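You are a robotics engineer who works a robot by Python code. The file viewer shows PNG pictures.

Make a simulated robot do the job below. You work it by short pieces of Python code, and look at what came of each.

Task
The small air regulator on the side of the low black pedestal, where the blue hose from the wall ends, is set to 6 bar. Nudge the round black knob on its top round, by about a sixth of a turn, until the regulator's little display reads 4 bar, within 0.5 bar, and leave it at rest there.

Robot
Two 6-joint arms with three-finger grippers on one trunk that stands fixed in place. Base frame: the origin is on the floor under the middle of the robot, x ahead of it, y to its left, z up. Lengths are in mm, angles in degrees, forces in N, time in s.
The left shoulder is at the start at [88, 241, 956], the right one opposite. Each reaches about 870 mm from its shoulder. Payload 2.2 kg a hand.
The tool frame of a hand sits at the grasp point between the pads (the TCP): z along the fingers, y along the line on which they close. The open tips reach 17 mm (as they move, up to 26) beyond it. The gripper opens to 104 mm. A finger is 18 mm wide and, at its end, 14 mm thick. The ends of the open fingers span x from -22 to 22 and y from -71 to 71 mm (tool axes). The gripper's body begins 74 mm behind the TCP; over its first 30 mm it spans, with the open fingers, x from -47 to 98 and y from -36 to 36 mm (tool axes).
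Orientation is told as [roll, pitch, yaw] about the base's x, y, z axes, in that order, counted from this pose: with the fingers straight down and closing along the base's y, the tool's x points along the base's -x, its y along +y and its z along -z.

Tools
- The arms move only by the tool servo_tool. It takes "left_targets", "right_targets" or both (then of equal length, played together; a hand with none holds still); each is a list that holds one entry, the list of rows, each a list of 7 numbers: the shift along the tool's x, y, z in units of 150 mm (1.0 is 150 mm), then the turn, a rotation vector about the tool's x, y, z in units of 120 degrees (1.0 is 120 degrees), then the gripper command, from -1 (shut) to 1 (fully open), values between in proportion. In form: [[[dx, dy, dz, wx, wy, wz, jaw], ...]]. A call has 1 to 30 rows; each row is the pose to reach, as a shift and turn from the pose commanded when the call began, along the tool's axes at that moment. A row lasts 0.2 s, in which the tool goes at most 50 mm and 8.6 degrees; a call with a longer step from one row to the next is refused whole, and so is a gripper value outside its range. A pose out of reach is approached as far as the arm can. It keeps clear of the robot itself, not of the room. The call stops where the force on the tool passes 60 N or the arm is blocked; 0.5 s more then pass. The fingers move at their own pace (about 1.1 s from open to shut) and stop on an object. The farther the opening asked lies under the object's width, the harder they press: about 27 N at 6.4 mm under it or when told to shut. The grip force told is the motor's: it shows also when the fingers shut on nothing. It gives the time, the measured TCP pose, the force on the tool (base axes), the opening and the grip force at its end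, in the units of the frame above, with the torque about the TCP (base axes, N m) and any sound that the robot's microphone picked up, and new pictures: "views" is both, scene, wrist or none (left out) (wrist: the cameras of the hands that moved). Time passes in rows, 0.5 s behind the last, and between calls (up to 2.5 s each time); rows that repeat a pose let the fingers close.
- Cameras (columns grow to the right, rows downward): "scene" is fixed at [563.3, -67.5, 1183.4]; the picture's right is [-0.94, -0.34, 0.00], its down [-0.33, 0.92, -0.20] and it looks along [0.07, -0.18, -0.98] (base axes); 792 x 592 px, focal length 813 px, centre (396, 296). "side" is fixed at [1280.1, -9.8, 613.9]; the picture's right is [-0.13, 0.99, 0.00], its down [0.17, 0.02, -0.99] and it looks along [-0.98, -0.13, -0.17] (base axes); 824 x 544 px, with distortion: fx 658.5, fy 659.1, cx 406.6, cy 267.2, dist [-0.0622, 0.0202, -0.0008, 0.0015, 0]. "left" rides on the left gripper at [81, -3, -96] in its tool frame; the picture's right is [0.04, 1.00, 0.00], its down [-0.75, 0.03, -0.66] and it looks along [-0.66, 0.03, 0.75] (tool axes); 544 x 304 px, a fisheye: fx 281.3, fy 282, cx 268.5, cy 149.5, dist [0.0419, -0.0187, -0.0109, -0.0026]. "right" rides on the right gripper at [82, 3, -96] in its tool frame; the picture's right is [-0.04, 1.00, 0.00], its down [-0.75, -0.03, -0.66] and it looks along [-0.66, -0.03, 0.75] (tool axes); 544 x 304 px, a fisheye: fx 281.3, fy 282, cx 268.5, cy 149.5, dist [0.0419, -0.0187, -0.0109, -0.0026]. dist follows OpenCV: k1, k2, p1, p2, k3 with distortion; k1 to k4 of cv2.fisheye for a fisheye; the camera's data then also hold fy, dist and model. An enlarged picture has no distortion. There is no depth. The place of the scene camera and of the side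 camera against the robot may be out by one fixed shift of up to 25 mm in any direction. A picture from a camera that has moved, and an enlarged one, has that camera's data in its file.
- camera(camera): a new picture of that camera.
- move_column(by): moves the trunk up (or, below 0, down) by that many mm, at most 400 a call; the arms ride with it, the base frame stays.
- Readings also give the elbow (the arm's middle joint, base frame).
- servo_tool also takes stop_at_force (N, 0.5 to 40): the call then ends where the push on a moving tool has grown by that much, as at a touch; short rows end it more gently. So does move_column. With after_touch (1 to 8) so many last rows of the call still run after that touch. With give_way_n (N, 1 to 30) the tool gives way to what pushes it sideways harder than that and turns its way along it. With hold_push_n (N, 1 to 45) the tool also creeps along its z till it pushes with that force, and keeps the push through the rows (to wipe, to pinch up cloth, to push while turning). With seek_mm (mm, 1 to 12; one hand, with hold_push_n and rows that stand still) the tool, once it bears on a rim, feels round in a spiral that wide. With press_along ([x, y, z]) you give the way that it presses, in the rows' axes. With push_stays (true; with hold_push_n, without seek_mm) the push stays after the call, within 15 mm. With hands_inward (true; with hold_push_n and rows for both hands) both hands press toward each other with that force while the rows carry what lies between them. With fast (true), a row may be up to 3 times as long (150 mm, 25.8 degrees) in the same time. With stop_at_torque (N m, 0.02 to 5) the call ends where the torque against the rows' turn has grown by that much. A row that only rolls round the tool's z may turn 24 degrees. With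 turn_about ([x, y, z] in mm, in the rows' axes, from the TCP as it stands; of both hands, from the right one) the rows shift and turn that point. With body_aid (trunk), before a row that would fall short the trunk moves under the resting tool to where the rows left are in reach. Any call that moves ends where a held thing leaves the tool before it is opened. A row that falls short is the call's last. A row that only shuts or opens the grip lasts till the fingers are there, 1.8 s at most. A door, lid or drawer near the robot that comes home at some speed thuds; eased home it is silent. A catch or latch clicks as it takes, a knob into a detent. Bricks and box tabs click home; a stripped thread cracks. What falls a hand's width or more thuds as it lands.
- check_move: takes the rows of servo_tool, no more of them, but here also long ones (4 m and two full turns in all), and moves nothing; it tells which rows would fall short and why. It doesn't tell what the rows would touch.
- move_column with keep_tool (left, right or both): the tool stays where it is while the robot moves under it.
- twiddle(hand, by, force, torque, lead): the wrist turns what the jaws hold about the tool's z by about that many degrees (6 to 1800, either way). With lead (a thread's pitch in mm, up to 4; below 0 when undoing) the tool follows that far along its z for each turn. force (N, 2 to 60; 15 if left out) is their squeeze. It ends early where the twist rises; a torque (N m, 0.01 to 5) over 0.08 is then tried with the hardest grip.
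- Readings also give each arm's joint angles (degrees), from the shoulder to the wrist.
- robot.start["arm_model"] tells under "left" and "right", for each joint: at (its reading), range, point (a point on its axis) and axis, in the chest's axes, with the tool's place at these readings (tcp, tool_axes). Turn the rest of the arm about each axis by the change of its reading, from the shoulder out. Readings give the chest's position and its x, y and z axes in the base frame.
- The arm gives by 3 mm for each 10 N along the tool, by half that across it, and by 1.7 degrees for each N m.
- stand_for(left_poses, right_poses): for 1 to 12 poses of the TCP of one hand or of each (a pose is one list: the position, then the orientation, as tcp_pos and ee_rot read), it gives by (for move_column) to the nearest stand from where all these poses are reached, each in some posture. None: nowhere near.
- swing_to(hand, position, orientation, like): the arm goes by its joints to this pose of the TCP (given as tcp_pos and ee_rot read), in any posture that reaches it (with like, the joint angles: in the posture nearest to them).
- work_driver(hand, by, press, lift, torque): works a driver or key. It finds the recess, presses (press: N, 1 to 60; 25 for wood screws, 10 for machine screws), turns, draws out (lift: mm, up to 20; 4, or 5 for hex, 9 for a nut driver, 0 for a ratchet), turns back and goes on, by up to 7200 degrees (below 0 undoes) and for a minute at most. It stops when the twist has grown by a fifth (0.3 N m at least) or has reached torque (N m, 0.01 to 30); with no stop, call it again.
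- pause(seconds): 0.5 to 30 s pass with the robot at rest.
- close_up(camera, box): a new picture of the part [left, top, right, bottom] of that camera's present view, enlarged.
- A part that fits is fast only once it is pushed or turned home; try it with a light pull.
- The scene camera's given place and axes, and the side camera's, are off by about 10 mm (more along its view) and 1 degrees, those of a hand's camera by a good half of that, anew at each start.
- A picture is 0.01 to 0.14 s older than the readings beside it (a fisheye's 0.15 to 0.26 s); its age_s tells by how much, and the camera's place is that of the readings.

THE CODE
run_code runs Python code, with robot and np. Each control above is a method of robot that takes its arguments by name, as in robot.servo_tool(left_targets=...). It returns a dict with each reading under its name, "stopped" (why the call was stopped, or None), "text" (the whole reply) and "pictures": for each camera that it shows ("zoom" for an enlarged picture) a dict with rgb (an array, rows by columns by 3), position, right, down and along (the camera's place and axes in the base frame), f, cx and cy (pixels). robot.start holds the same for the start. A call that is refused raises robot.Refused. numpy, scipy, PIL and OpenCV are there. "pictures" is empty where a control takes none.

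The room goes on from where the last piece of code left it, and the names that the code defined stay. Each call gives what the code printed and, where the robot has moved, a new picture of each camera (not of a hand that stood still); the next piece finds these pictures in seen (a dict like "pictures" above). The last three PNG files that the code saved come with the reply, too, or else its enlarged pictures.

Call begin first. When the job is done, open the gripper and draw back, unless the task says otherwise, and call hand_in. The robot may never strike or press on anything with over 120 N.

Request:
begin()

```text
The code runs in /workdir/runs/start0.
t: 0.0
left_tcp_pos: [617.9, 121.2, 605.8]
left_ee_rot: [0.0, 0.0, 0.1]
left_ft_force: [-0.5, -0.9, -0.5]
left_ft_torque: [0.04, -0.01, 0.01]
left_gripper_width: 104.1
left_gripper_force: 0.0
left_joint angles: [53.6, -15.4, 0.0, 75.5, -13.2, -114.2, 4.2]
left_elbow: [317.7, 149.2, 715.6]
right_tcp_pos: [529.5, -376.3, 556.1]
right_ee_rot: [0.1, 0.1, 0.1]
right_ft_force: [0.4, -0.2, -0.7]
right_ft_torque: [0.02, -0.01, -0.03]
right_gripper_width: 104.0
right_gripper_force: 0.0
right_joint angles: [35.9, 22.3, 0.0, 93.1, 22.8, -113.5, 1.3]
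right_elbow: [227.4, -371.5, 668.6]
trunk travel left (down, up): [-153.0, 589.0]
chest position: [69.0, 0.2, 961.6]
chest axes: [[0.9644, -0.0002, -0.2644], [0.0002, 1.0, 0.0001], [0.2644, -0.0002, 0.9644]]
at 0 s; pictures: scene, right, left, side
```

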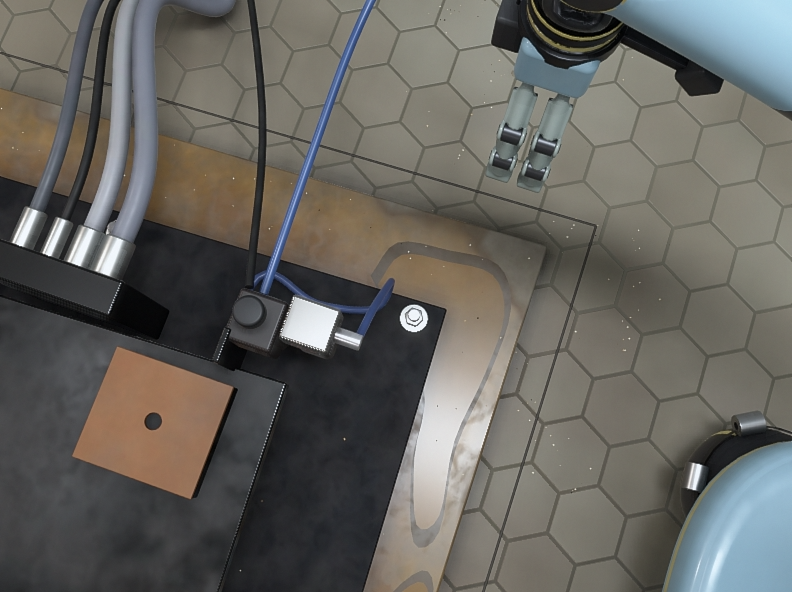

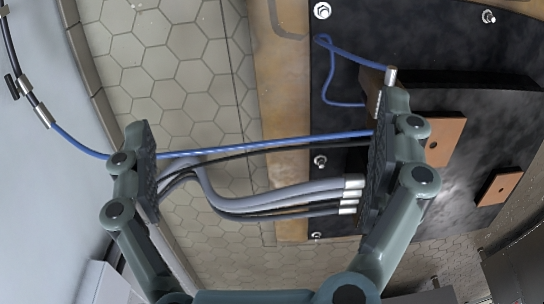

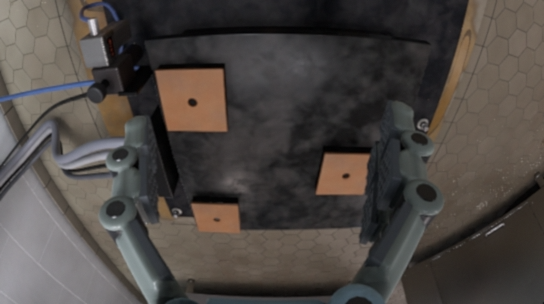

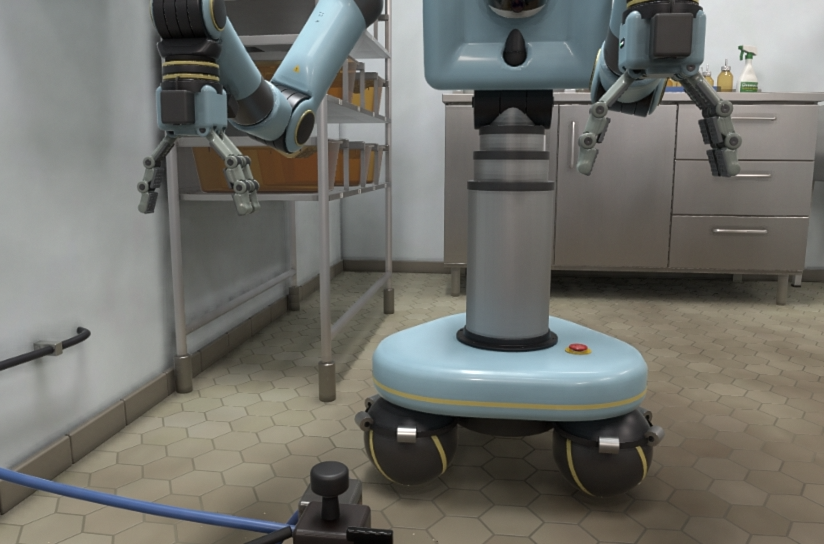

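```python
from PIL import Image
import json
def show(p,name):
    Image.fromarray(p['rgb']).save(name)
for k,p in robot.start['pictures'].items():
    print(k,{a:b for a,b in p.items() if a!='rgb'})
print(robot.start['arm_model'])
r=robot.close_up(camera='scene',box=[200,250,400,400]); show(r['pictures']['zoom'],'a.png'); print(r['text'])
r=robot.close_up(camera='side',box=[270,440,420,544]); show(r['pictures']['zoom'],'b.png')
r=robot.close_up(camera='left',box=[50,0,180,120]); show(r['pictures']['zoom'],'c.png')
```

```text
scene {'position': array([ 563.3,  -67.5, 1183.4]), 'right': array([-0.9407, -0.3391,  0.    ]), 'down': array([-0.3325,  0.9225, -0.1961]), 'along': array([ 0.0665, -0.1845, -0.9806]), 'f': 813.3, 'cx': 396.0, 'cy': 296.0, 'age_s': 0.04}
right {'position': array([ 449.5, -372.2,  654.3]), 'right': array([ 3.950e-02,  9.992e-01, -1.000e-04]), 'down': array([ 0.7545, -0.0298,  0.6556]), 'along': array([ 0.6551, -0.026 , -0.7551]), 'f': 281.3, 'cx': 268.5, 'cy': 149.5, 'fy': 282.0, 'dist': array([ 0.0419, -0.0187, -0.0109, -0.0026]), 'model': 'fisheye', 'age_s': 0.169}
left {'position': array([536. , 117.8, 702.2]), 'right': array([-3.770e-02,  9.993e-01, -4.000e-04]), 'down': array([0.7539, 0.0288, 0.6564]), 'along': array([ 0.6559,  0.0244, -0.7545]), 'f': 281.3, 'cx': 268.5, 'cy': 149.5, 'fy': 282.0, 'dist': array([ 0.0419, -0.0187, -0.0109, -0.0026]), 'model': 'fisheye', 'age_s': 0.246}
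side {'position': array([1280.1,   -9.8,  613.9]), 'right': array([-0.1301,  0.9915,  0.    ]), 'down': array([ 0.1666,  0.0219, -0.9858]), 'along': array([-0.9774, -0.1283, -0.168 ]), 'f': 658.5, 'cx': 406.6, 'cy': 267.2, 'fy': 659.1, 'dist': array([-0.0622,  0.0202, -0.0008,  0.0015,  0.    ]), 'model': 'radial', 'age_s': 0.028}
{'left': {'at': [53.57, -15.41, 0.0, 75.51, -13.23, -114.22, 4.16], 'range': [[-66.0, 170.0], [-23.0, 147.0], [0.0, 0.0], [2.0, 144.0], [-164.0, 164.0], [-115.0, 115.0], [-172.0, 172.0]], 'point': [[19.4, 170.3, 0.1], [19.4, 241.3, 0.1], [99.3, 213.9, -58.8], [303.8, 150.1, -171.7], [400.0, 135.5, -130.2], [565.6, 121.2, 6.8], [580.2, 121.2, -46.2]], 'axis': [[0.0, -1.0, 0.0001], [0.5934, 0.0001, 0.8049], [0.0, 0.0, 0.0], [-0.2139, -0.964, 0.1578], [-0.7687, 0.0664, -0.6362], [-0.0703, -0.9973, -0.0192], [-0.2644, 0.0001, 0.9644]], 'slides': [False, False, False, False, False, False, False], 'tcp': [621.7, 121.2, -197.8], 'tool_axes': [[-0.9644, 0.0004, -0.2644], [0.0004, 1.0, 0.0], [0.2644, -0.0001, -0.9644]]}, 'right': {'at': [35.86, 22.32, 0.0, 93.13, 22.78, -113.47, 1.26], 'range': [[-66.0, 170.0], [-23.0, 147.0], [0.0, 0.0], [2.0, 144.0], [-164.0, 164.0], [-115.0, 115.0], [-172.0, 172.0]], 'point': [[19.4, -170.1, 0.2], [19.4, -241.1, 0.2], [75.2, -280.2, -77.0], [230.2, -371.4, -239.2], [327.0, -380.9, -197.5], [494.9, -376.4, -62.6], [509.4, -376.4, -115.7]], 'axis': [[0.0, -1.0, 0.0001], [-0.8102, 0.0, -0.5862], [0.0, 0.0, 0.0], [-0.2226, -0.9251, 0.3078], [0.7794, 0.0208, 0.6262], [0.0216, -0.9997, 0.0063], [0.2641, -0.0004, -0.9645]], 'slides': [False, False, False, False, False, False, False], 'tcp': [550.9, -376.5, -267.2], 'tool_axes': [[-0.9645, -0.0004, -0.2641], [-0.0003, 1.0, -0.0005], [0.2641, -0.0004, -0.9645]]}}
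3.95 times; it has an f, cx and cy of its own
at 0 s; pictures: a.png, b.png, c.png
```

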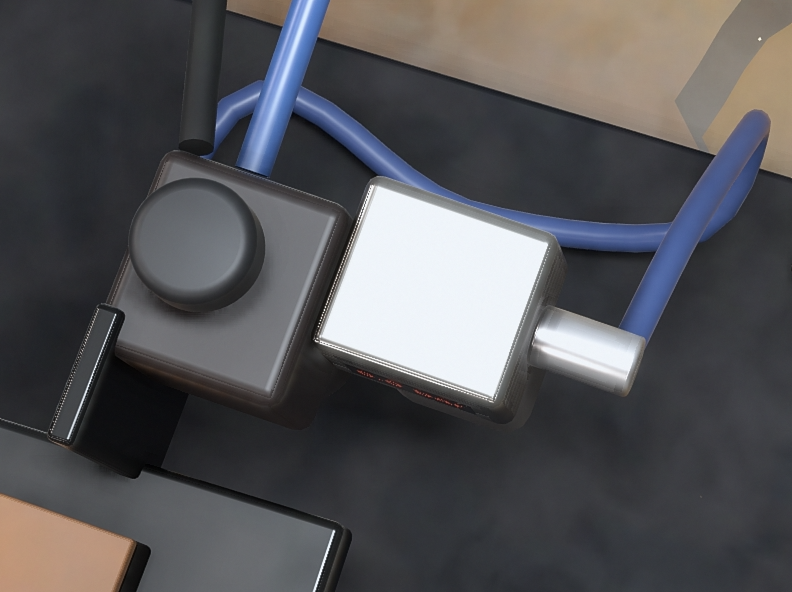

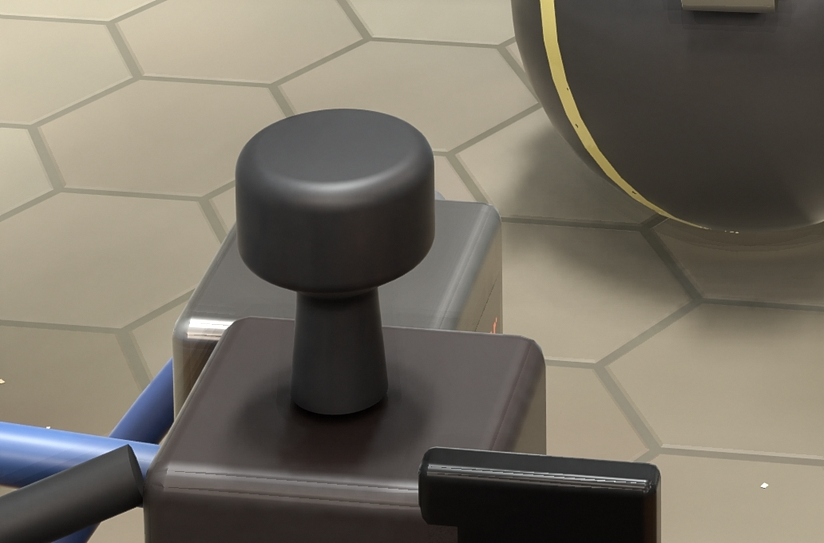

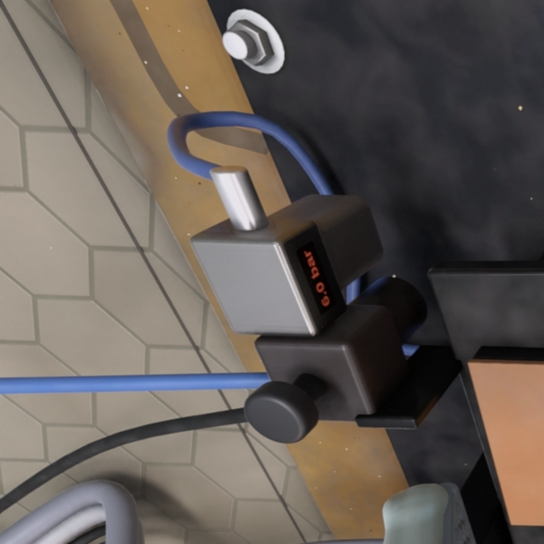

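```python
import cv2
from scipy.spatial.transform import Rotation as Rot
def ray(p,u,v):
    m=p.get('model')
    if m=='fisheye':
        K=np.array([[p['f'],0,p['cx']],[0,p['fy'],p['cy']],[0,0,1]])
        x,y=cv2.fisheye.undistortPoints(np.array([[[u,v]]],float),K,np.array(p['dist'],float))[0,0]
    elif m=='radial':
        K=np.array([[p['f'],0,p['cx']],[0,p['fy'],p['cy']],[0,0,1]])
        x,y=cv2.undistortPoints(np.array([[[u,v]]],float),K,np.array(p['dist'],float))[0,0]
    else:
        x=(u-p['cx'])/p['f']; y=(v-p['cy'])/p.get('fy',p['f'])
    d=x*np.array(p['right'])+y*np.array(p['down'])+np.array(p['along'])
    return np.array(p['position'],float),d/np.linalg.norm(d)
def proj(p,X):
    d=np.array(X,float)-p['position']
    c=np.array([d@p['right'],d@p['down'],d@p['along']])
    m=p.get('model')
    K=np.array([[p['f'],0,p['cx']],[0,p.get('fy',p['f']),p['cy']],[0,0,1]])
    if m=='fisheye':
        return cv2.fisheye.projectPoints(c.reshape(1,1,3),np.zeros(3),np.zeros(3),K,np.array(p['dist'],float))[0].ravel()
    if m=='radial':
        return cv2.projectPoints(c.reshape(1,1,3),np.zeros(3),np.zeros(3),K,np.array(p['dist'],float))[0].ravel()
    return (K@(c/c[2]))[:2]
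def tri(rays):
    A=np.zeros((3,3));b=np.zeros(3)
    for o,d in rays:
        M=np.eye(3)-np.outer(d,d);A+=M;b+=M@o
    X=np.linalg.solve(A,b)
    return X,[np.linalg.norm(np.cross(X-o,d)) for o,d in rays]
def zoom(cam,box,name):
    r=robot.close_up(camera=cam,box=box); p=r['pictures']['zoom']; show(p,name); return p
zs=zoom('scene',[200,250,400,400],'a.png')
zd=zoom('side',[270,440,420,544],'b.png')
zl=zoom('left',[50,0,180,120],'c.png')
R=[ray(zs,191,237),ray(zd,335,151),ray(zl,275,414)]
print(tri(R)); print(tri(R[:2]),tri(R[1:]),tri([R[0],R[2]]))
X=tri(R)[0]
for z,w in((zs,130),(zd,198),(zl,64)):
    print(z['f'],z['cx'],z['cy'], w/z['f']*((X-z['position'])@z['along']))
```

```text
(array([ 751.12320632, -156.08276533,  339.8062695 ]), [np.float64(11.031380315656918), np.float64(7.399933307386403), np.float64(10.180250317213307)])
(array([ 759.73908803, -152.54448882,  344.25431258]), [np.float64(6.152671092572051), np.float64(6.152671092572009)]) (array([ 741.36170202, -154.96791331,  337.4079984 ]), [np.float64(4.895736769852615), np.float64(4.895736769852562)]) (array([ 756.02593045, -164.18441418,  329.4776847 ]), [np.float64(9.255689747231838), np.float64(9.255689747231838)])
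3209.6 774.9 181.5 34.67348916445915
3334.6 729.4 -878.8 34.548033720473825
700.6 771.7 573.1 37.256535880563725
at 0 s; pictures: a.png, b.png, c.png
```

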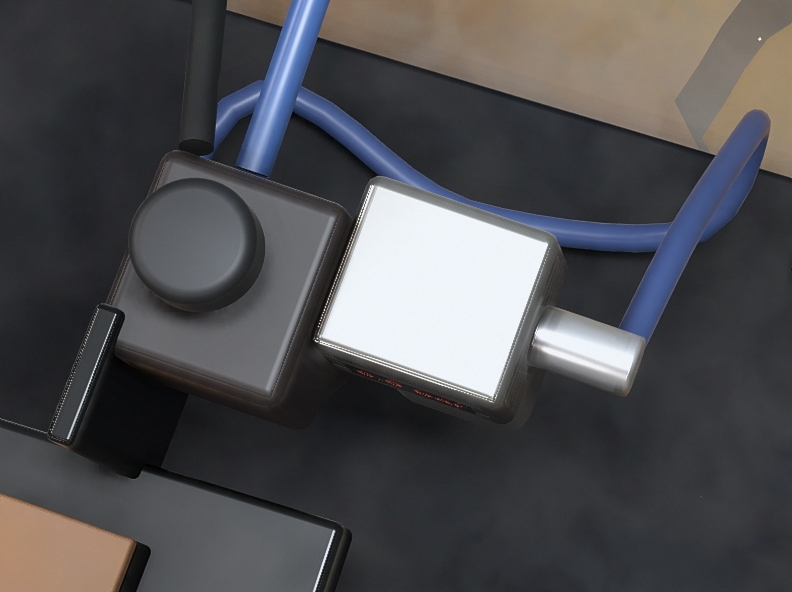

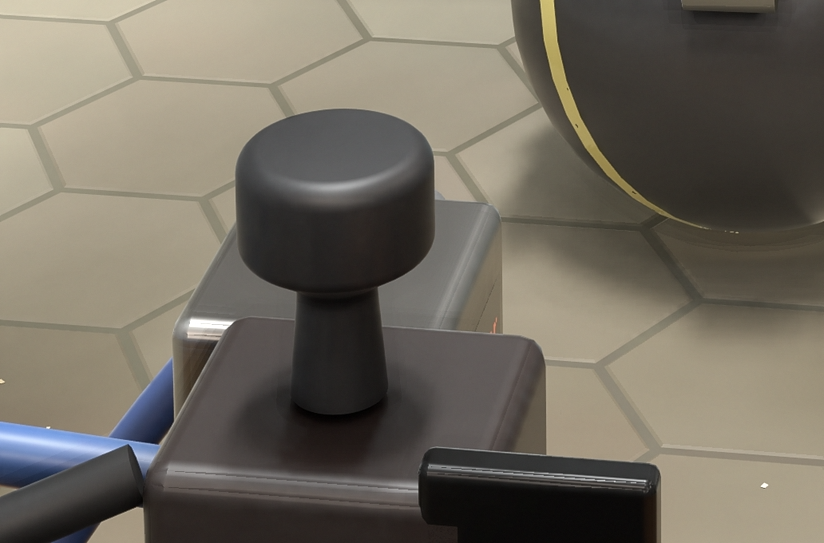

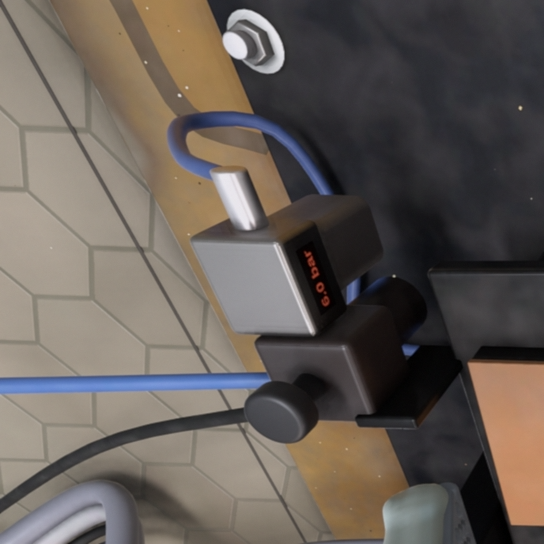

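```python
def Rtool(rpy):
    return Rot.from_euler('xyz',rpy,degrees=True).as_matrix()@np.diag([-1,1,-1])
for yaws in ([0],[-30,0,30],[-60,0,60],[0,70],[0,-70]):
    poses=[[751,-156,z,0,0,y] for y in yaws for z in (330,430)]
    try:
        r=robot.stand_for(right_poses=poses); print(yaws,r['text'])
    except Exception as e: print(e)
r=robot.pause(seconds=0.5); print(r)
```

```text
[0] by: None
[-30, 0, 30] by: None
[-60, 0, 60] by: None
[0, 70] by: None
[0, -70] by: None
{'stopped': None, 'text': 't: 0.5\nleft_tcp_pos: [618.0, 121.3, 605.9]\nleft_ee_rot: [0.0, 0.0, 0.1]\nleft_ft_force: [0.1, 0.5, -0.4]\nleft_mean force: [0.42, -0.25, -0.16]\nleft_ft_torque: [0.0, -0.02, 0.01]\nleft_gripper_width: 104.1\nleft_gripper_force: 0.1\nleft_joint angles: [53.6, -15.4, 0.0, 75.5, -13.2, -114.2, 4.2]\nleft_elbow: [317.7, 149.2, 715.6]\nright_tcp_pos: [529.6, -376.2, 555.8]\nright_ee_rot: [0.1, 0.1, 0.1]\nright_ft_force: [0.2, -0.1, 0.3]\nright_mean force: [-0.03, 0.2, -0.32]\nright_ft_torque: [0.01, -0.02, -0.01]\nright_gripper_width: 104.0\nright_gripper_force: 0.2\nright_joint angles: [35.9, 22.3, 0.0, 93.1, 22.8, -113.4, 1.2]\nright_elbow: [227.3, -368.7, 668.8]\ntrunk travel left (down, up): [-153.0, 589.0]\nchest position: [69.0, 0.2, 961.6]\nchest axes: [[0.9644, 0.0001, -0.2644], [0.0, 1.0, 0.0001], [0.2644, -0.0001, 0.9644]]', 't': 0.5, 'left_tcp_pos': [618.0, 121.3, 605.9], 'left_ee_rot': [0.0, 0.0, 0.1], 'left_ft_force': [0.1, 0.5, -0.4], 'left_mean force': [0.42, -0.25, -0.16], 'left_ft_torque': [0.0, -0.02, 0.01], 'left_gripper_width': 104.1, 'left_gripper_force': 0.1, 'left_joint angles': [53.6, -15.4, 0.0, 75.5, -13.2, -114.2, 4.2], 'left_elbow': [317.7, 149.2, 715.6], 'right_tcp_pos': [529.6, -376.2, 555.8], 'right_ee_rot': [0.1, 0.1, 0.1], 'right_ft_force': [0.2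, -0.1, 0.3], 'right_mean force': [-0.03, 0.2, -0.32], 'right_ft_torque': [0.01, -0.02, -0.01], 'right_gripper_width': 104.0, 'right_gripper_force': 0.2, 'right_joint angles': [35.9, 22.3, 0.0, 93.1, 22.8, -113.4, 1.2], 'right_elbow': [227.3, -368.7, 668.8], 'trunk travel left (down, up)': [-153.0, 589.0], 'chest position': [69.0, 0.2, 961.6], 'chest axes': [[0.9644, 0.0001, -0.2644], [0.0, 1.0, 0.0001], [0.2644, -0.0001, 0.9644]], 'pictures': {}}
at 1 s; pictures: scene, side
```

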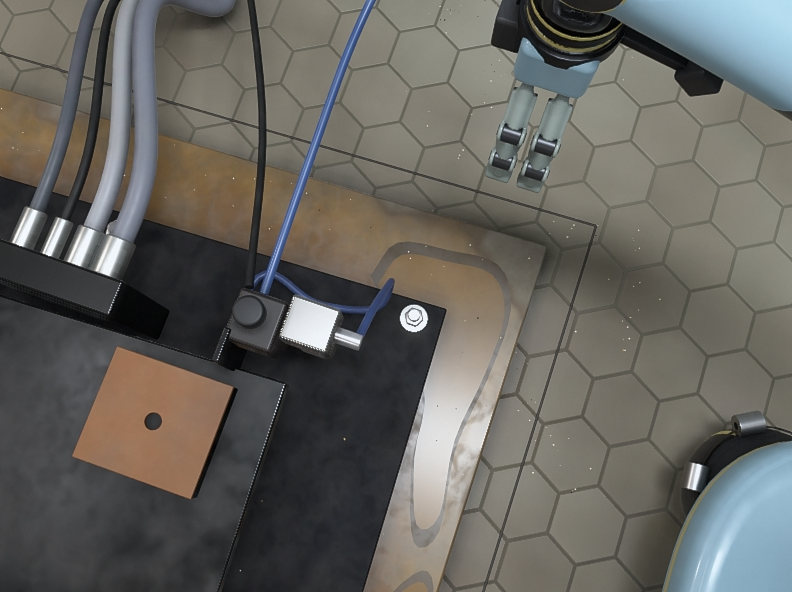

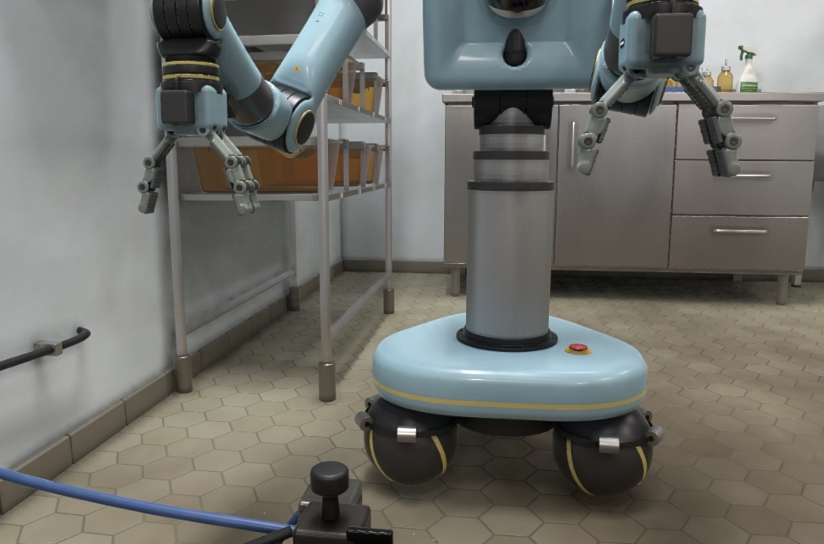

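```python
for z in (330,380,430):
  for pit in (0,-5,-10,-15,-20,-30,-45,-60,-80):
    r=robot.stand_for(right_poses=[[751,-156,z,0,pit,0]]); print(z,pit,Rtool([0,pit,0])[:,2].round(2),r['text'])
def row_for(cur_p,cur_R,p,R,jaw):
    d=cur_R.T@(np.array(p,float)-cur_p)/150
    w=Rot.from_matrix(cur_R.T@R).as_rotvec(degrees=True)/120
    return [*map(float,d),*map(float,w),float(jaw)]
st=robot.pause(seconds=0.5)
cp=np.array(st['right_tcp_pos']);cR=Rtool(st['right_ee_rot'])
print(robot.check_move(right_targets=[[row_for(cp,cR,[751,-156,330],Rtool([0,0,0]),1)]])['text'])
```

```text
330 0 [ 0.  0. -1.] by: None
330 -5 [ 0.09  0.   -1.  ] by: None
330 -10 [ 0.17  0.   -0.98] by: None
330 -15 [ 0.26  0.   -0.97] by: None
330 -20 [ 0.34  0.   -0.94] by: None
330 -30 [ 0.5   0.   -0.87] by: None
330 -45 [ 0.71  0.   -0.71] by: -100.0
330 -60 [ 0.87  0.   -0.5 ] by: -100.0
330 -80 [ 0.98  0.   -0.17] by: None
380 0 [ 0.  0. -1.] by: None
380 -5 [ 0.09  0.   -1.  ] by: None
380 -10 [ 0.17  0.   -0.98] by: None
380 -15 [ 0.26  0.   -0.97] by: None
380 -20 [ 0.34  0.   -0.94] by: -100.0
380 -30 [ 0.5   0.   -0.87] by: -100.0
380 -45 [ 0.71  0.   -0.71] by: -100.0
380 -60 [ 0.87  0.   -0.5 ] by: -100.0
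380 -80 [ 0.98  0.   -0.17] by: -100.0
430 0 [ 0.  0. -1.] by: None
430 -5 [ 0.09  0.   -1.  ] by: None
430 -10 [ 0.17  0.   -0.98] by: None
430 -15 [ 0.26  0.   -0.97] by: -100.0
430 -20 [ 0.34  0.   -0.94] by: -100.0
430 -30 [ 0.5   0.   -0.87] by: -100.0
430 -45 [ 0.71  0.   -0.71] by: -100.0
430 -60 [ 0.87  0.   -0.5 ] by: -100.0
430 -80 [ 0.98  0.   -0.17] by: -100.0
right hand would fall short: row 1 (row 1: the arm is stretched; short by 149.0 mm and 0.0 degrees; no clear posture reaches the last pose from here; with body_aid the robot looks for a place from which the rows are in reach)
at 1 s; pictures: scene, side
```

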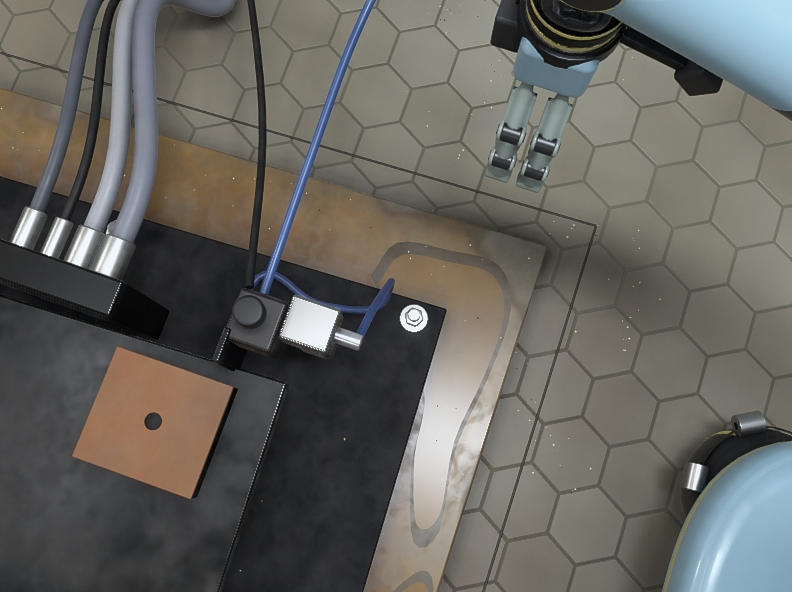

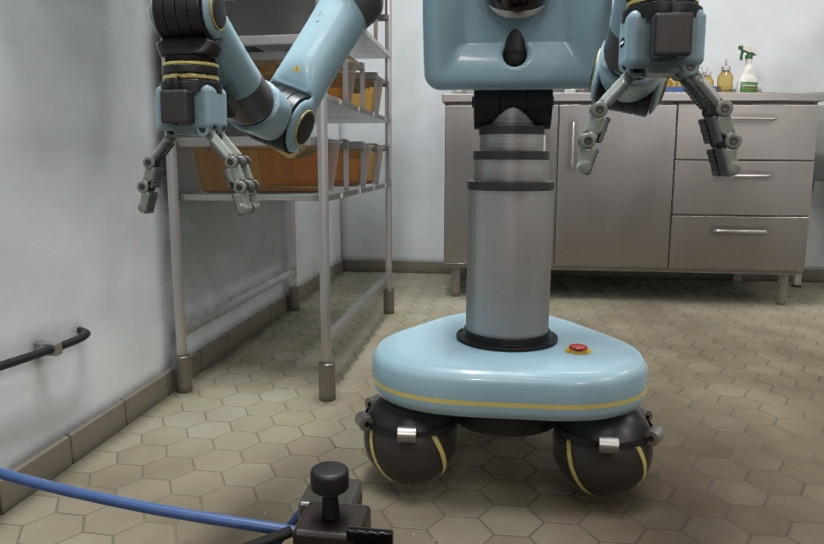

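```python
P=robot.start['pictures']
print('pad hole',tri([ray(P['scene'],153,421),ray(P['left'],192,102),ray(P['right'],433,145)]))
print('ped corner',tri([ray(P['scene'],285,384),ray(P['left'],146,39)]))
print('bolt',tri([ray(P['scene'],413,316),ray(P['right'],322,11)]))
print('disp box',tri([ray(zs,372,180),ray(zl,232,331)]),tri([ray(zs,555,235),ray(zl,192,240)]),tri([ray(zs,500,402),ray(zl,281,243)]),tri([ray(zs,316,340),ray(zl,317,333)]))
```

```text
pad hole (array([835.09915921, -18.05932504, 221.89090553]), [np.float64(11.57030309335328), np.float64(8.860545889021218), np.float64(7.400765599217167)])
ped corner (array([ 711.15487001, -108.58768539,  198.53609901]), [np.float64(8.928242408320266), np.float64(8.928242408320363)])
bolt (array([ 602.98363634, -262.87318172,   24.00537611]), [np.float64(6.652432303389232), np.float64(6.652432303389337)])
disp box (array([ 724.48958178, -200.75801392,  285.54357643]), [np.float64(8.421982832476992), np.float64(8.421982832476829)]) (array([ 672.06698231, -202.99948467,  281.25300498]), [np.float64(6.438054825630027), np.float64(6.438054825630074)]) (array([ 670.50132828, -152.63514948,  282.63210236]), [np.float64(5.60527028069054), np.float64(5.605270280690247)]) (array([ 724.70737434, -152.79350638,  280.74985981]), [np.float64(7.3360776951155735), np.float64(7.3360776951153746)])
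at 1 s; pictures: none, as the robot has not moved
```

```python
r=robot.move_column(by=-150); print(r['text'])
for pit in (0,-10,-20,-30,-45):
    st=r
    cp=np.array(st['right_tcp_pos']);cR=Rtool(st['right_ee_rot'])
    print(pit,robot.check_move(right_targets=[[row_for(cp,cR,[751,-156,330],Rtool([0,pit,0]),1)]])['text'])
```

```text
t: 3.5
left_tcp_pos: [588.1, 121.0, 365.7]
left_ee_rot: [0.2, 10.0, 0.1]
left_ft_force: [-0.6, -0.1, -0.5]
left_ft_torque: [0.03, -0.03, 0.0]
left_gripper_width: 104.1
left_gripper_force: 0.1
left_joint angles: [54.1, -16.2, 0.0, 78.6, -14.6, -115.1, 3.4]
left_elbow: [312.0, 146.3, 519.5]
right_tcp_pos: [531.3, -376.3, 408.6]
right_ee_rot: [0.1, 0.0, 0.1]
right_ft_force: [0.5, 0.1, -0.3]
right_ft_torque: [0.02, 0.0, -0.01]
right_gripper_width: 104.0
right_gripper_force: 0.1
right_joint angles: [39.9, 27.6, 0.0, 104.8, 30.0, -114.9, 7.5]
right_elbow: [233.8, -402.7, 511.1]
trunk travel left (down, up): [-3.0, 739.0]
chest position: [122.6, 0.8, 811.8]
chest axes: [[0.8836, 0.0001, -0.4682], [0.0, 1.0, 0.0002], [0.4682, -0.0002, 0.8836]]
the left hand was carried 29.0 mm aside
0 right hand would fall short: row 1 (row 1: the arm is stretched; short by 8.0 mm and 0.0 degrees; no clear posture reaches the last pose from here; it does with the tool turned by [21.0, -21.0, 0.0] degrees about the base axes; with body_aid the robot looks for a place from which the rows are in reach)
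-10 every row is in reach
-20 every row is in reach
-30 every row is in reach
-45 every row is in reach
at 3 s; pictures: scene, right, left, side
```

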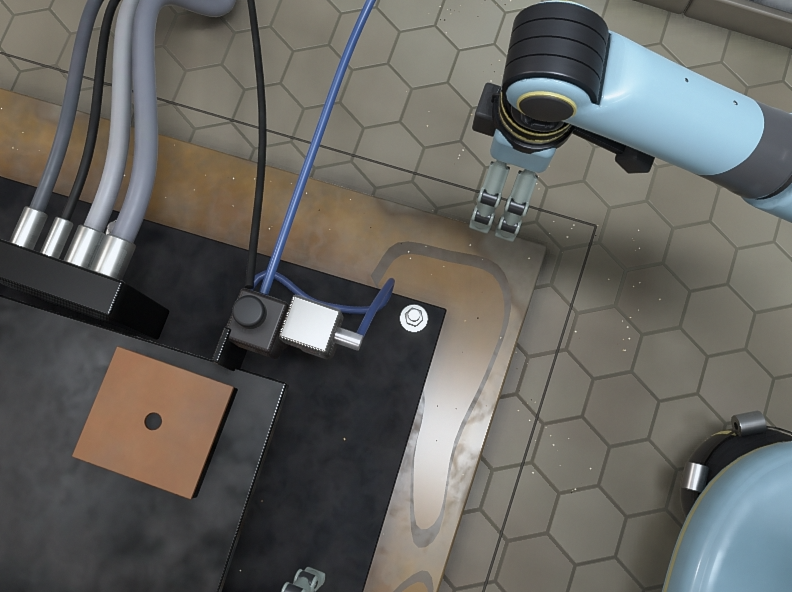

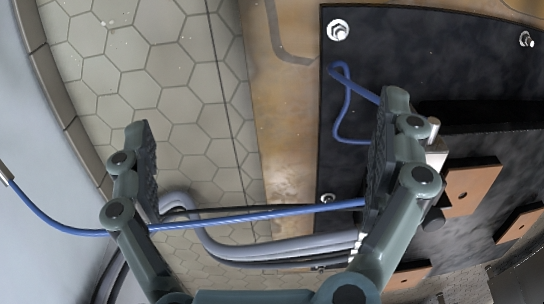

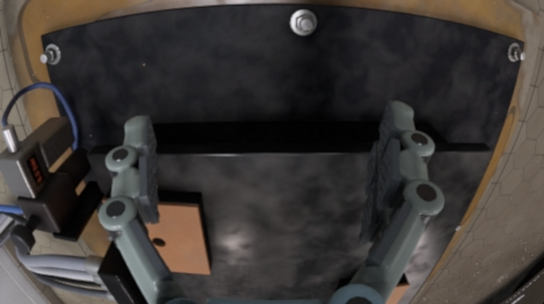

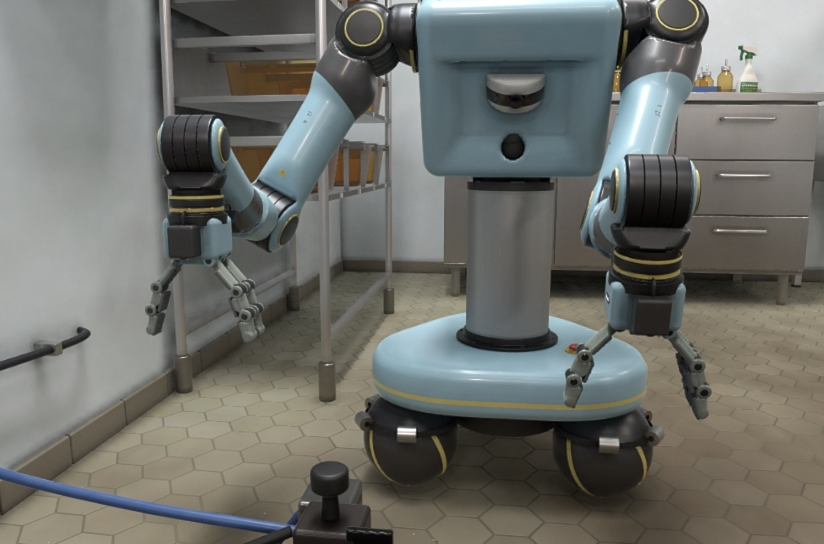

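```python
from scipy.spatial.transform import Slerp
S={}
def upd(r):
    for k,v in r.items():
        if k not in('pictures','text'): S[k]=v
    return r
upd(r)
def pose(h): return np.array(S[h+'_tcp_pos'],float),Rtool(S[h+'_ee_rot'])
def rows_to(h,p,R,jaw,step=30,astep=6,hold=1):
    cp,cR=pose(h); p=np.array(p,float)
    ang=np.linalg.norm(Rot.from_matrix(cR.T@R).as_rotvec(degrees=True))
    n=max(1,int(np.ceil(max(np.linalg.norm(p-cp)/step,ang/astep))))
    sl=Slerp([0,1],Rot.from_matrix([cR,R]))
    rows=[row_for(cp,cR,cp+(p-cp)*i/n,sl(i/n).as_matrix(),jaw) for i in range(1,n+1)]
    return rows+[rows[-1]]*hold
def brief(h,r):
    print(h,'t',r['t'],'stopped',r['stopped'],'pos',r[h+'_tcp_pos'],'rot',r[h+'_ee_rot'],'F',r[h+'_ft_force'],'T',r[h+'_ft_torque'],'w',r[h+'_gripper_width'],'gf',r[h+'_gripper_force'],'q',r[h+'_joint angles'])
    extra=[l for l in r['text'].split('\n') if not l.startswith(('left_','right_','t:','chest','trunk travel'))]
    if extra: print(extra)
def chk(h,p,R,jaw=1,**k):
    return robot.check_move(**{h+'_targets':[rows_to(h,p,R,jaw,**k)]})['text']
def move(h,p,R,jaw,step=30,astep=6,hold=1,**k):
    r=upd(robot.servo_tool(**{h+'_targets':[rows_to(h,p,R,jaw,step,astep,hold)]},**k)); brief(h,r); return r
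for p,rpy in (([620,60,430],[0,-15,-50]),([640,60,420],[0,-20,-60]),([660,60,420],[0,-20,-70]),([680,60,400],[-10,-15,-70])):
    print(p,rpy,chk('left',p,Rtool(rpy)))
cp,cR=pose('right')
for tilt in (8,12,16):
  for yaw in (-45,-30,0,30,45,60):
    print(tilt,yaw,robot.check_move(right_targets=[[row_for(cp,cR,[751,-156,328],Rtool([0,-tilt,yaw]),1)]])['text'][:110])
```

```text
[620, 60, 430] [0, -15, -50] left hand would fall short: row 2, 3, 4, 5, 6, 7, 8, 9, 10, 11 (row 2: the arm would meet the robot's body; short by 5.0 mm and 3.0 degrees; the last pose is in reach with the trunk moved by 150.0 mm; with body_aid the robot looks for a place from which the rows are in reach)
[640, 60, 420] [0, -20, -60] left hand would fall short: row 3, 4, 5, 6, 7, 8, 9, 10, 11, 12, 13 (row 3: the arm would meet the robot's body; short by 6.0 mm and 4.0 degrees; the last pose is in reach with the trunk moved by 50.0 mm; with body_aid the robot looks for a place from which the rows are in reach)
[660, 60, 420] [0, -20, -70] every row is in reach
[680, 60, 400] [-10, -15, -70] every row is in reach
8 -45 every row is in reach
8 -30 every row is in reach
8 0 every row is in reach
8 30 every row is in reach
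8 45 every row is in reach
8 60 every row is in reach
12 -45 every row is in reach
12 -30 every row is in reach
12 0 every row is in reach
12 30 every row is in reach
12 45 every row is in reach
12 60 every row is in reach
16 -45 every row is in reach
16 -30 every row is in reach
16 0 every row is in reach
16 30 every row is in reach
16 45 every row is in reach
16 60 every row is in reach
at 3 s; pictures: scene, side
```

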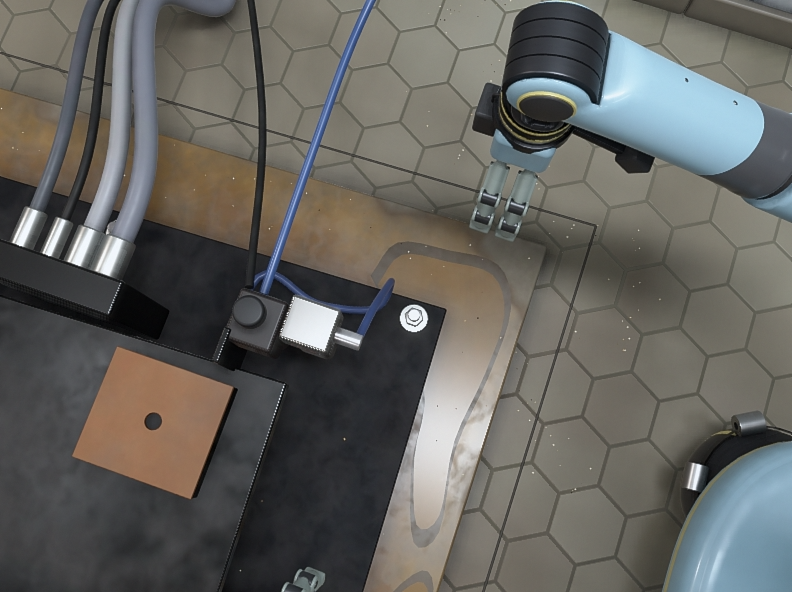

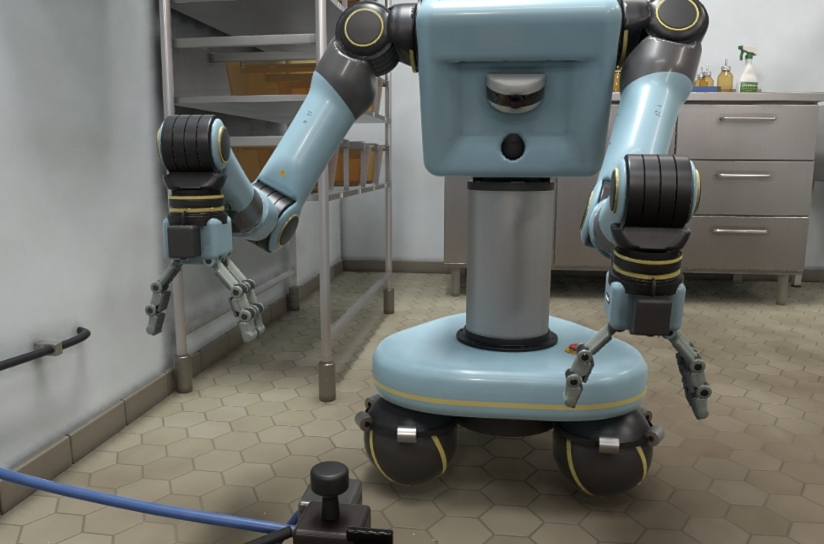

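```python
pl,Rl=[680,70,400],Rtool([0,-15,-72])
t=chk('left',pl,Rl); print(t)
if 'every row' in t: move('left',pl,Rl,1)
pr,Rr=[660,-290,450],Rtool([0,-12,0])
t=chk('right',pr,Rr); print(t)
if 'every row' in t: r=move('right',pr,Rr,1)
```

```text
every row is in reach
left t 6.7 stopped None pos [680.1, 71.7, 398.9] rot [-0.3, -14.8, -72.0] F [-0.9, 0.0, 0.8] T [0.02, -0.02, 0.0] w 104.1 gf 0.1 q [62.4, -14.6, 0.0, 70.9, 1.5, -100.0, -63.9]
["left joints allow a turn about the tool's z of: [100.0, -230.0]"]
every row is in reach
right t 8.4 stopped None pos [659.6, -288.1, 450.1] rot [-0.3, -12.0, -0.1] F [-0.3, 0.4, 0.6] T [-0.06, 0.01, -0.03] w 104.0 gf 0.1 q [56.6, 7.5, 0.0, 92.8, 7.4, -109.3, 0.3]
["right joints allow a turn about the tool's z of: [170.0, -170.0]"]
at 8 s; pictures: scene, right, left, side
```

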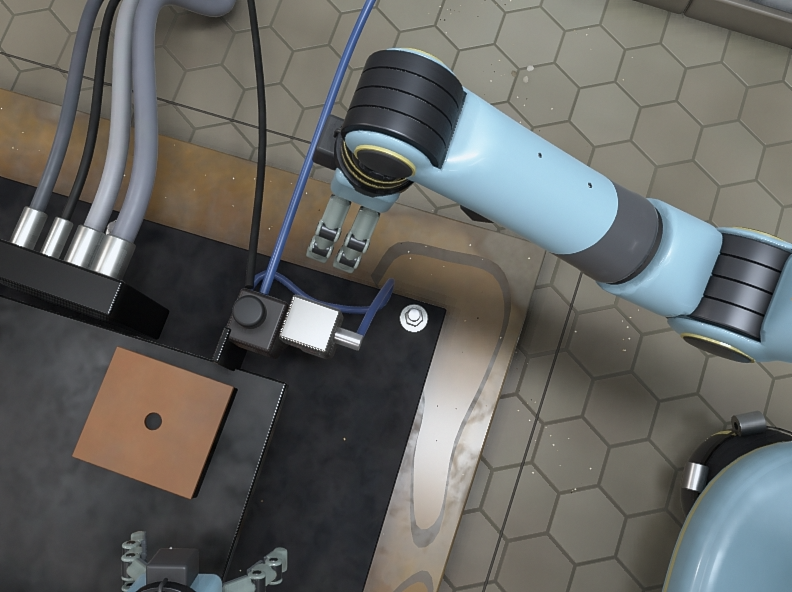

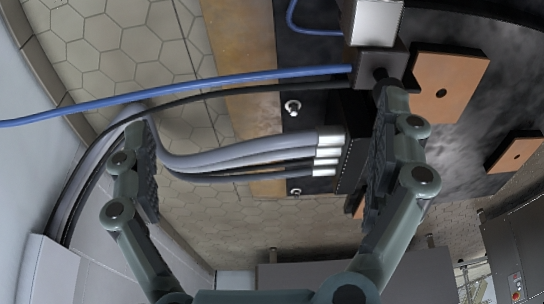

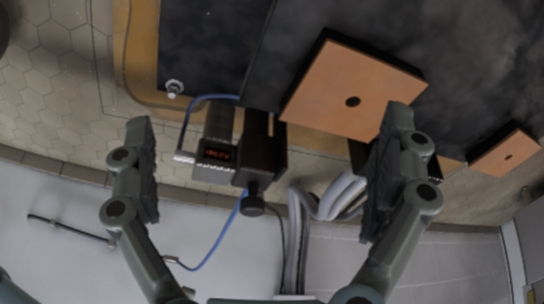

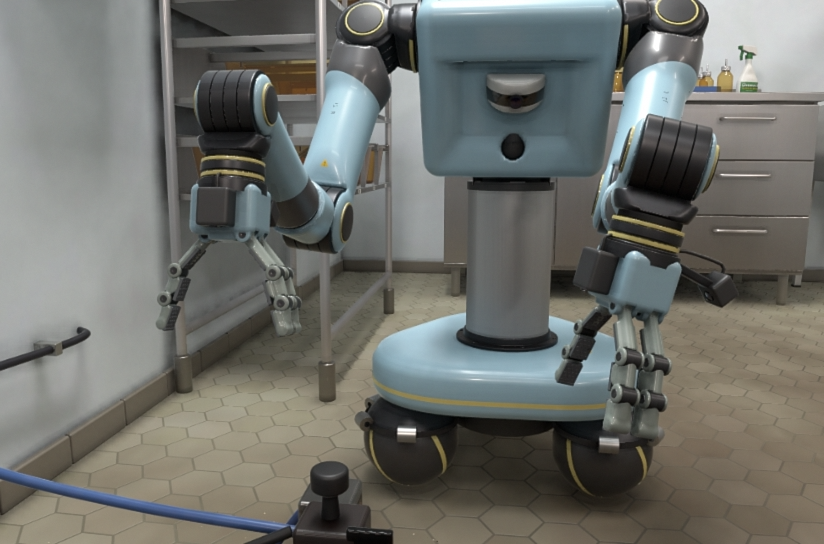

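```python
zr0=zoom('right',[330,0,450,120],'a.png')
pr,Rr=[725,-158,425],Rtool([0,-12,0])
t=chk('right',pr,Rr); print(t)
if 'every row' in t: r=move('right',pr,Rr,1)
zl1=zoom('left',[170,100,310,240],'b.png')
p=robot.camera(camera='right')['pictures']['right']
u,v=proj(p,[751,-156,335]); print(u,v)
zr1=zoom('right',[int(u-70),max(0,int(v-70)),int(u+70),max(0,int(v-70))+140],'c.png')
```

```text
every row is in reach
right t 9.9 stopped None pos [724.7, -159.5, 424.6] rot [0.1, -12.0, -0.1] F [-1.3, 0.3, -0.2] T [0.03, -0.01, 0.0] w 104.0 gf 0.0 q [66.2, -9.9, 0.0, 71.0, -8.8, -97.5, 3.4]
["right joints allow a turn about the tool's z of: [170.0, -170.0]"]
272.40647855754264 67.92563402596272
at 10 s; pictures: scene, right, side, a.png, b.png, c.png
```

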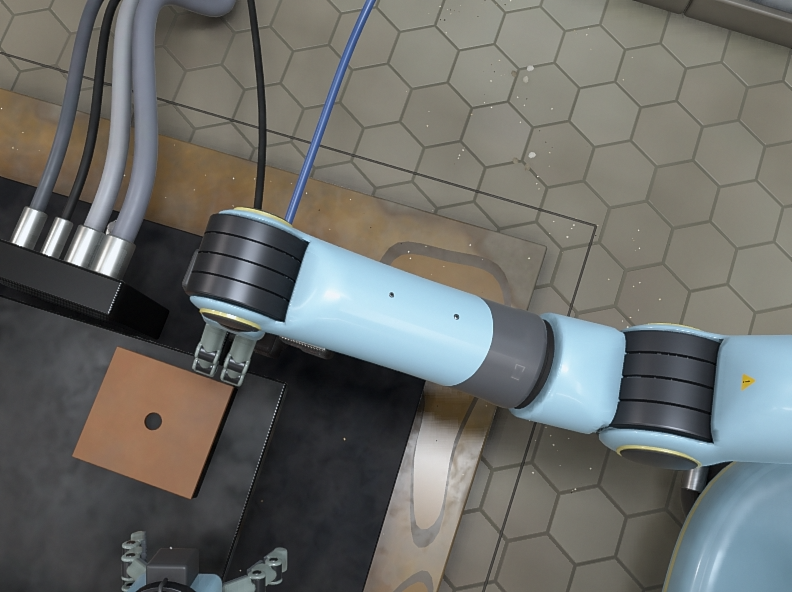

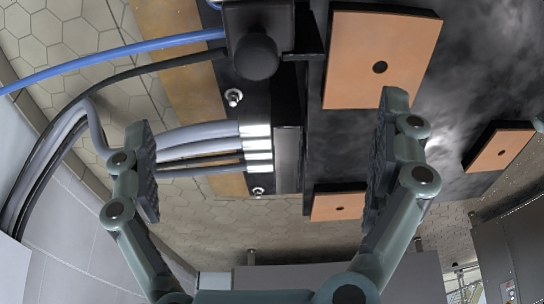

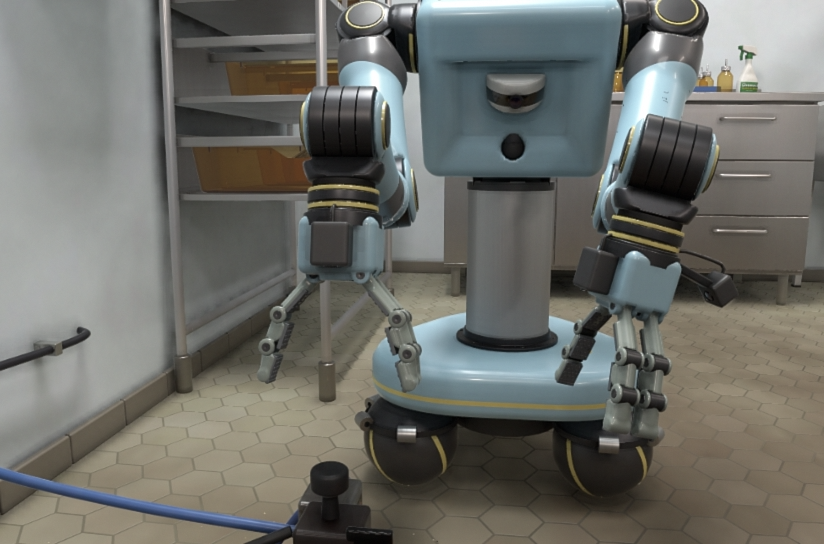

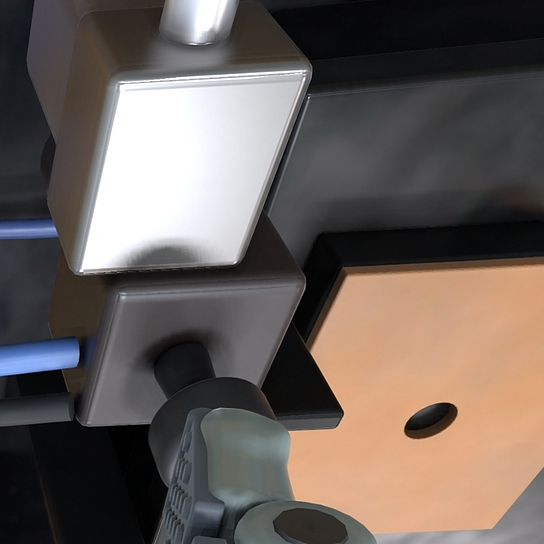

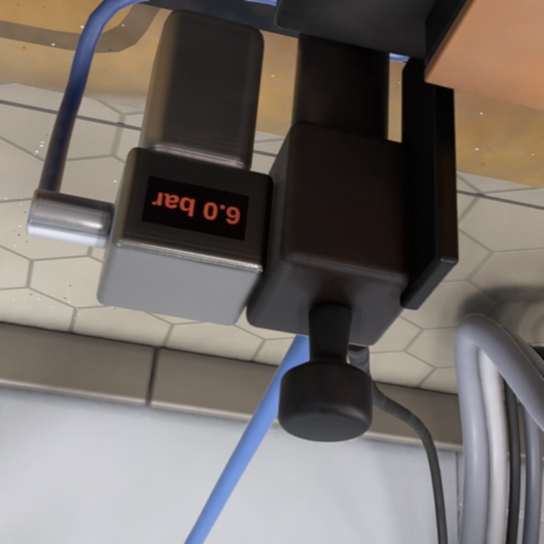

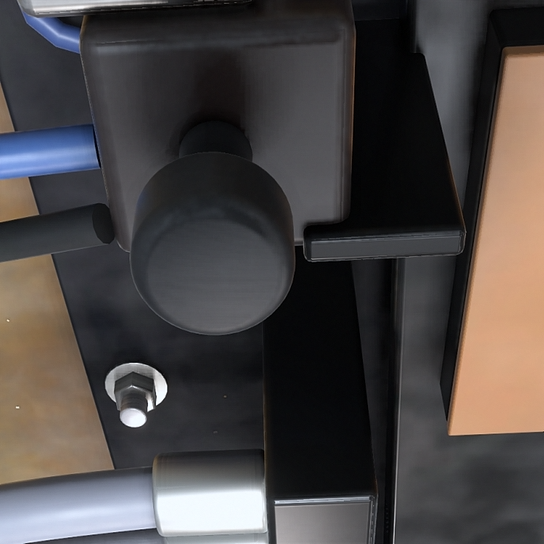

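```python
Rs=[ray(zr1,212.5,244),ray(zl1,326,401.5),ray(zl,281.5,412),ray(zd,335.5,200),ray(zs,197,245)]
for idx in ([0,1],[0,1,2],[0,3],[0,1,2,3,4]):
    X,e=tri([Rs[i] for i in idx]); print(idx,X.round(1),np.round(e,1))
X,e=tri(Rs[:2])
for z,w in((zr1,166),(zl1,94),(zd,198),(zs,130)):
    print(w/z['f']*((X-z['position'])@z['along']))
print('stem base',tri([ray(zr1,215,147),ray(zl1,330,313),ray(zr0,181,367)]),tri([ray(zr1,215,147),ray(zr0,181,367)]))
print('pad hole',tri([ray(seen['right'],380,67),ray(zr0,430,420),ray(P['right'],433,145)]))
cp,cR=pose('right')
print(cR.T@(X-cp))
```

```text
[0, 1] [ 743.4 -167.8  328.1] [1.1 1.1]
[0, 1, 2] [ 744.7 -166.6  327.6] [1.4 2.5 3. ]
[0, 3] [ 743.2 -159.5  326.8] [8.6 8.6]
[0, 1, 2, 3, 4] [ 747.7 -160.2  329.7] [ 8.4  7.1  3.3 10.6 14.2]
34.01845841667934
33.66188047376279
35.20464693792293
35.20428751037081
stem base (array([ 743.25440293, -168.8668019 ,  291.34813218]), [np.float64(1.383354308583427), np.float64(0.7137418267593462), np.float64(0.9543335633253859)]) (array([ 746.21572403, -167.96419207,  287.29741483]), [np.float64(0.30760426069372515), np.float64(0.30760426069388674)])
pad hole (array([830.81936752, -18.03285078, 221.01074352]), [np.float64(3.616465635222634), np.float64(0.1820260898775963), np.float64(3.4359236202010224)])
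[ 1.79181141 -8.47561383 98.23274308]
at 10 s; pictures: none, as the robot has not moved
```

```python
print('bracket',tri([ray(zr1,460,243),ray(zl1,449,261)]))
K=np.array([744,-167.5,327.])
cp,cR=pose('right')
for tilt in (0,4,6,8):
  print(tilt,[robot.check_move(right_targets=[[row_for(cp,cR,K+[0,0,5],Rtool([0,-tilt,yaw]),1)]])['text'][:20] for yaw in (-90,-60,-30,0,30,45)])
Rg=Rtool([0,-7,-30])
pr=K+[0,0,5]-Rg[:,2]*45
t=chk('right',pr,Rg,0.3); print(t)
if 'every row' in t: r=move('right',pr,Rg,0.3,step=15,astep=5,hold=3)
zl2=zoom('left',[180,130,330,280],'b.png')
zr2=zoom('right',[170,10,370,210],'c.png')
zd2=zoom('side',[240,380,440,544],'a.png')
```

```text
bracket (array([ 767.25443231, -109.92488807,  296.3360755 ]), [np.float64(1.358673144003674), np.float64(1.3586731440038462)])
0 ['every row is in reac', 'every row is in reac', 'every row is in reac', 'every row is in reac', 'every row is in reac', 'every row is in reac']
4 ['every row is in reac', 'every row is in reac', 'every row is in reac', 'every row is in reac', 'every row is in reac', 'every row is in reac']
6 ['every row is in reac', 'every row is in reac', 'every row is in reac', 'every row is in reac', 'every row is in reac', 'every row is in reac']
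8 ['every row is in reac', 'every row is in reac', 'every row is in reac', 'every row is in reac', 'every row is in reac', 'every row is in reac']
every row is in reach
right t 12.8 stopped None pos [740.4, -164.5, 378.2] rot [0.0, -7.0, -29.9] F [-0.4, 0.2, -0.8] T [-0.04, 0.02, 0.01] w 68.0 gf 0.0 q [73.0, -9.0, 0.0, 50.8, -10.4, -90.6, 35.4]
["right joints allow a turn about the tool's z of: [130.0, -200.0]"]
at 13 s; pictures: scene, right, side, b.png, c.png, a.png
```

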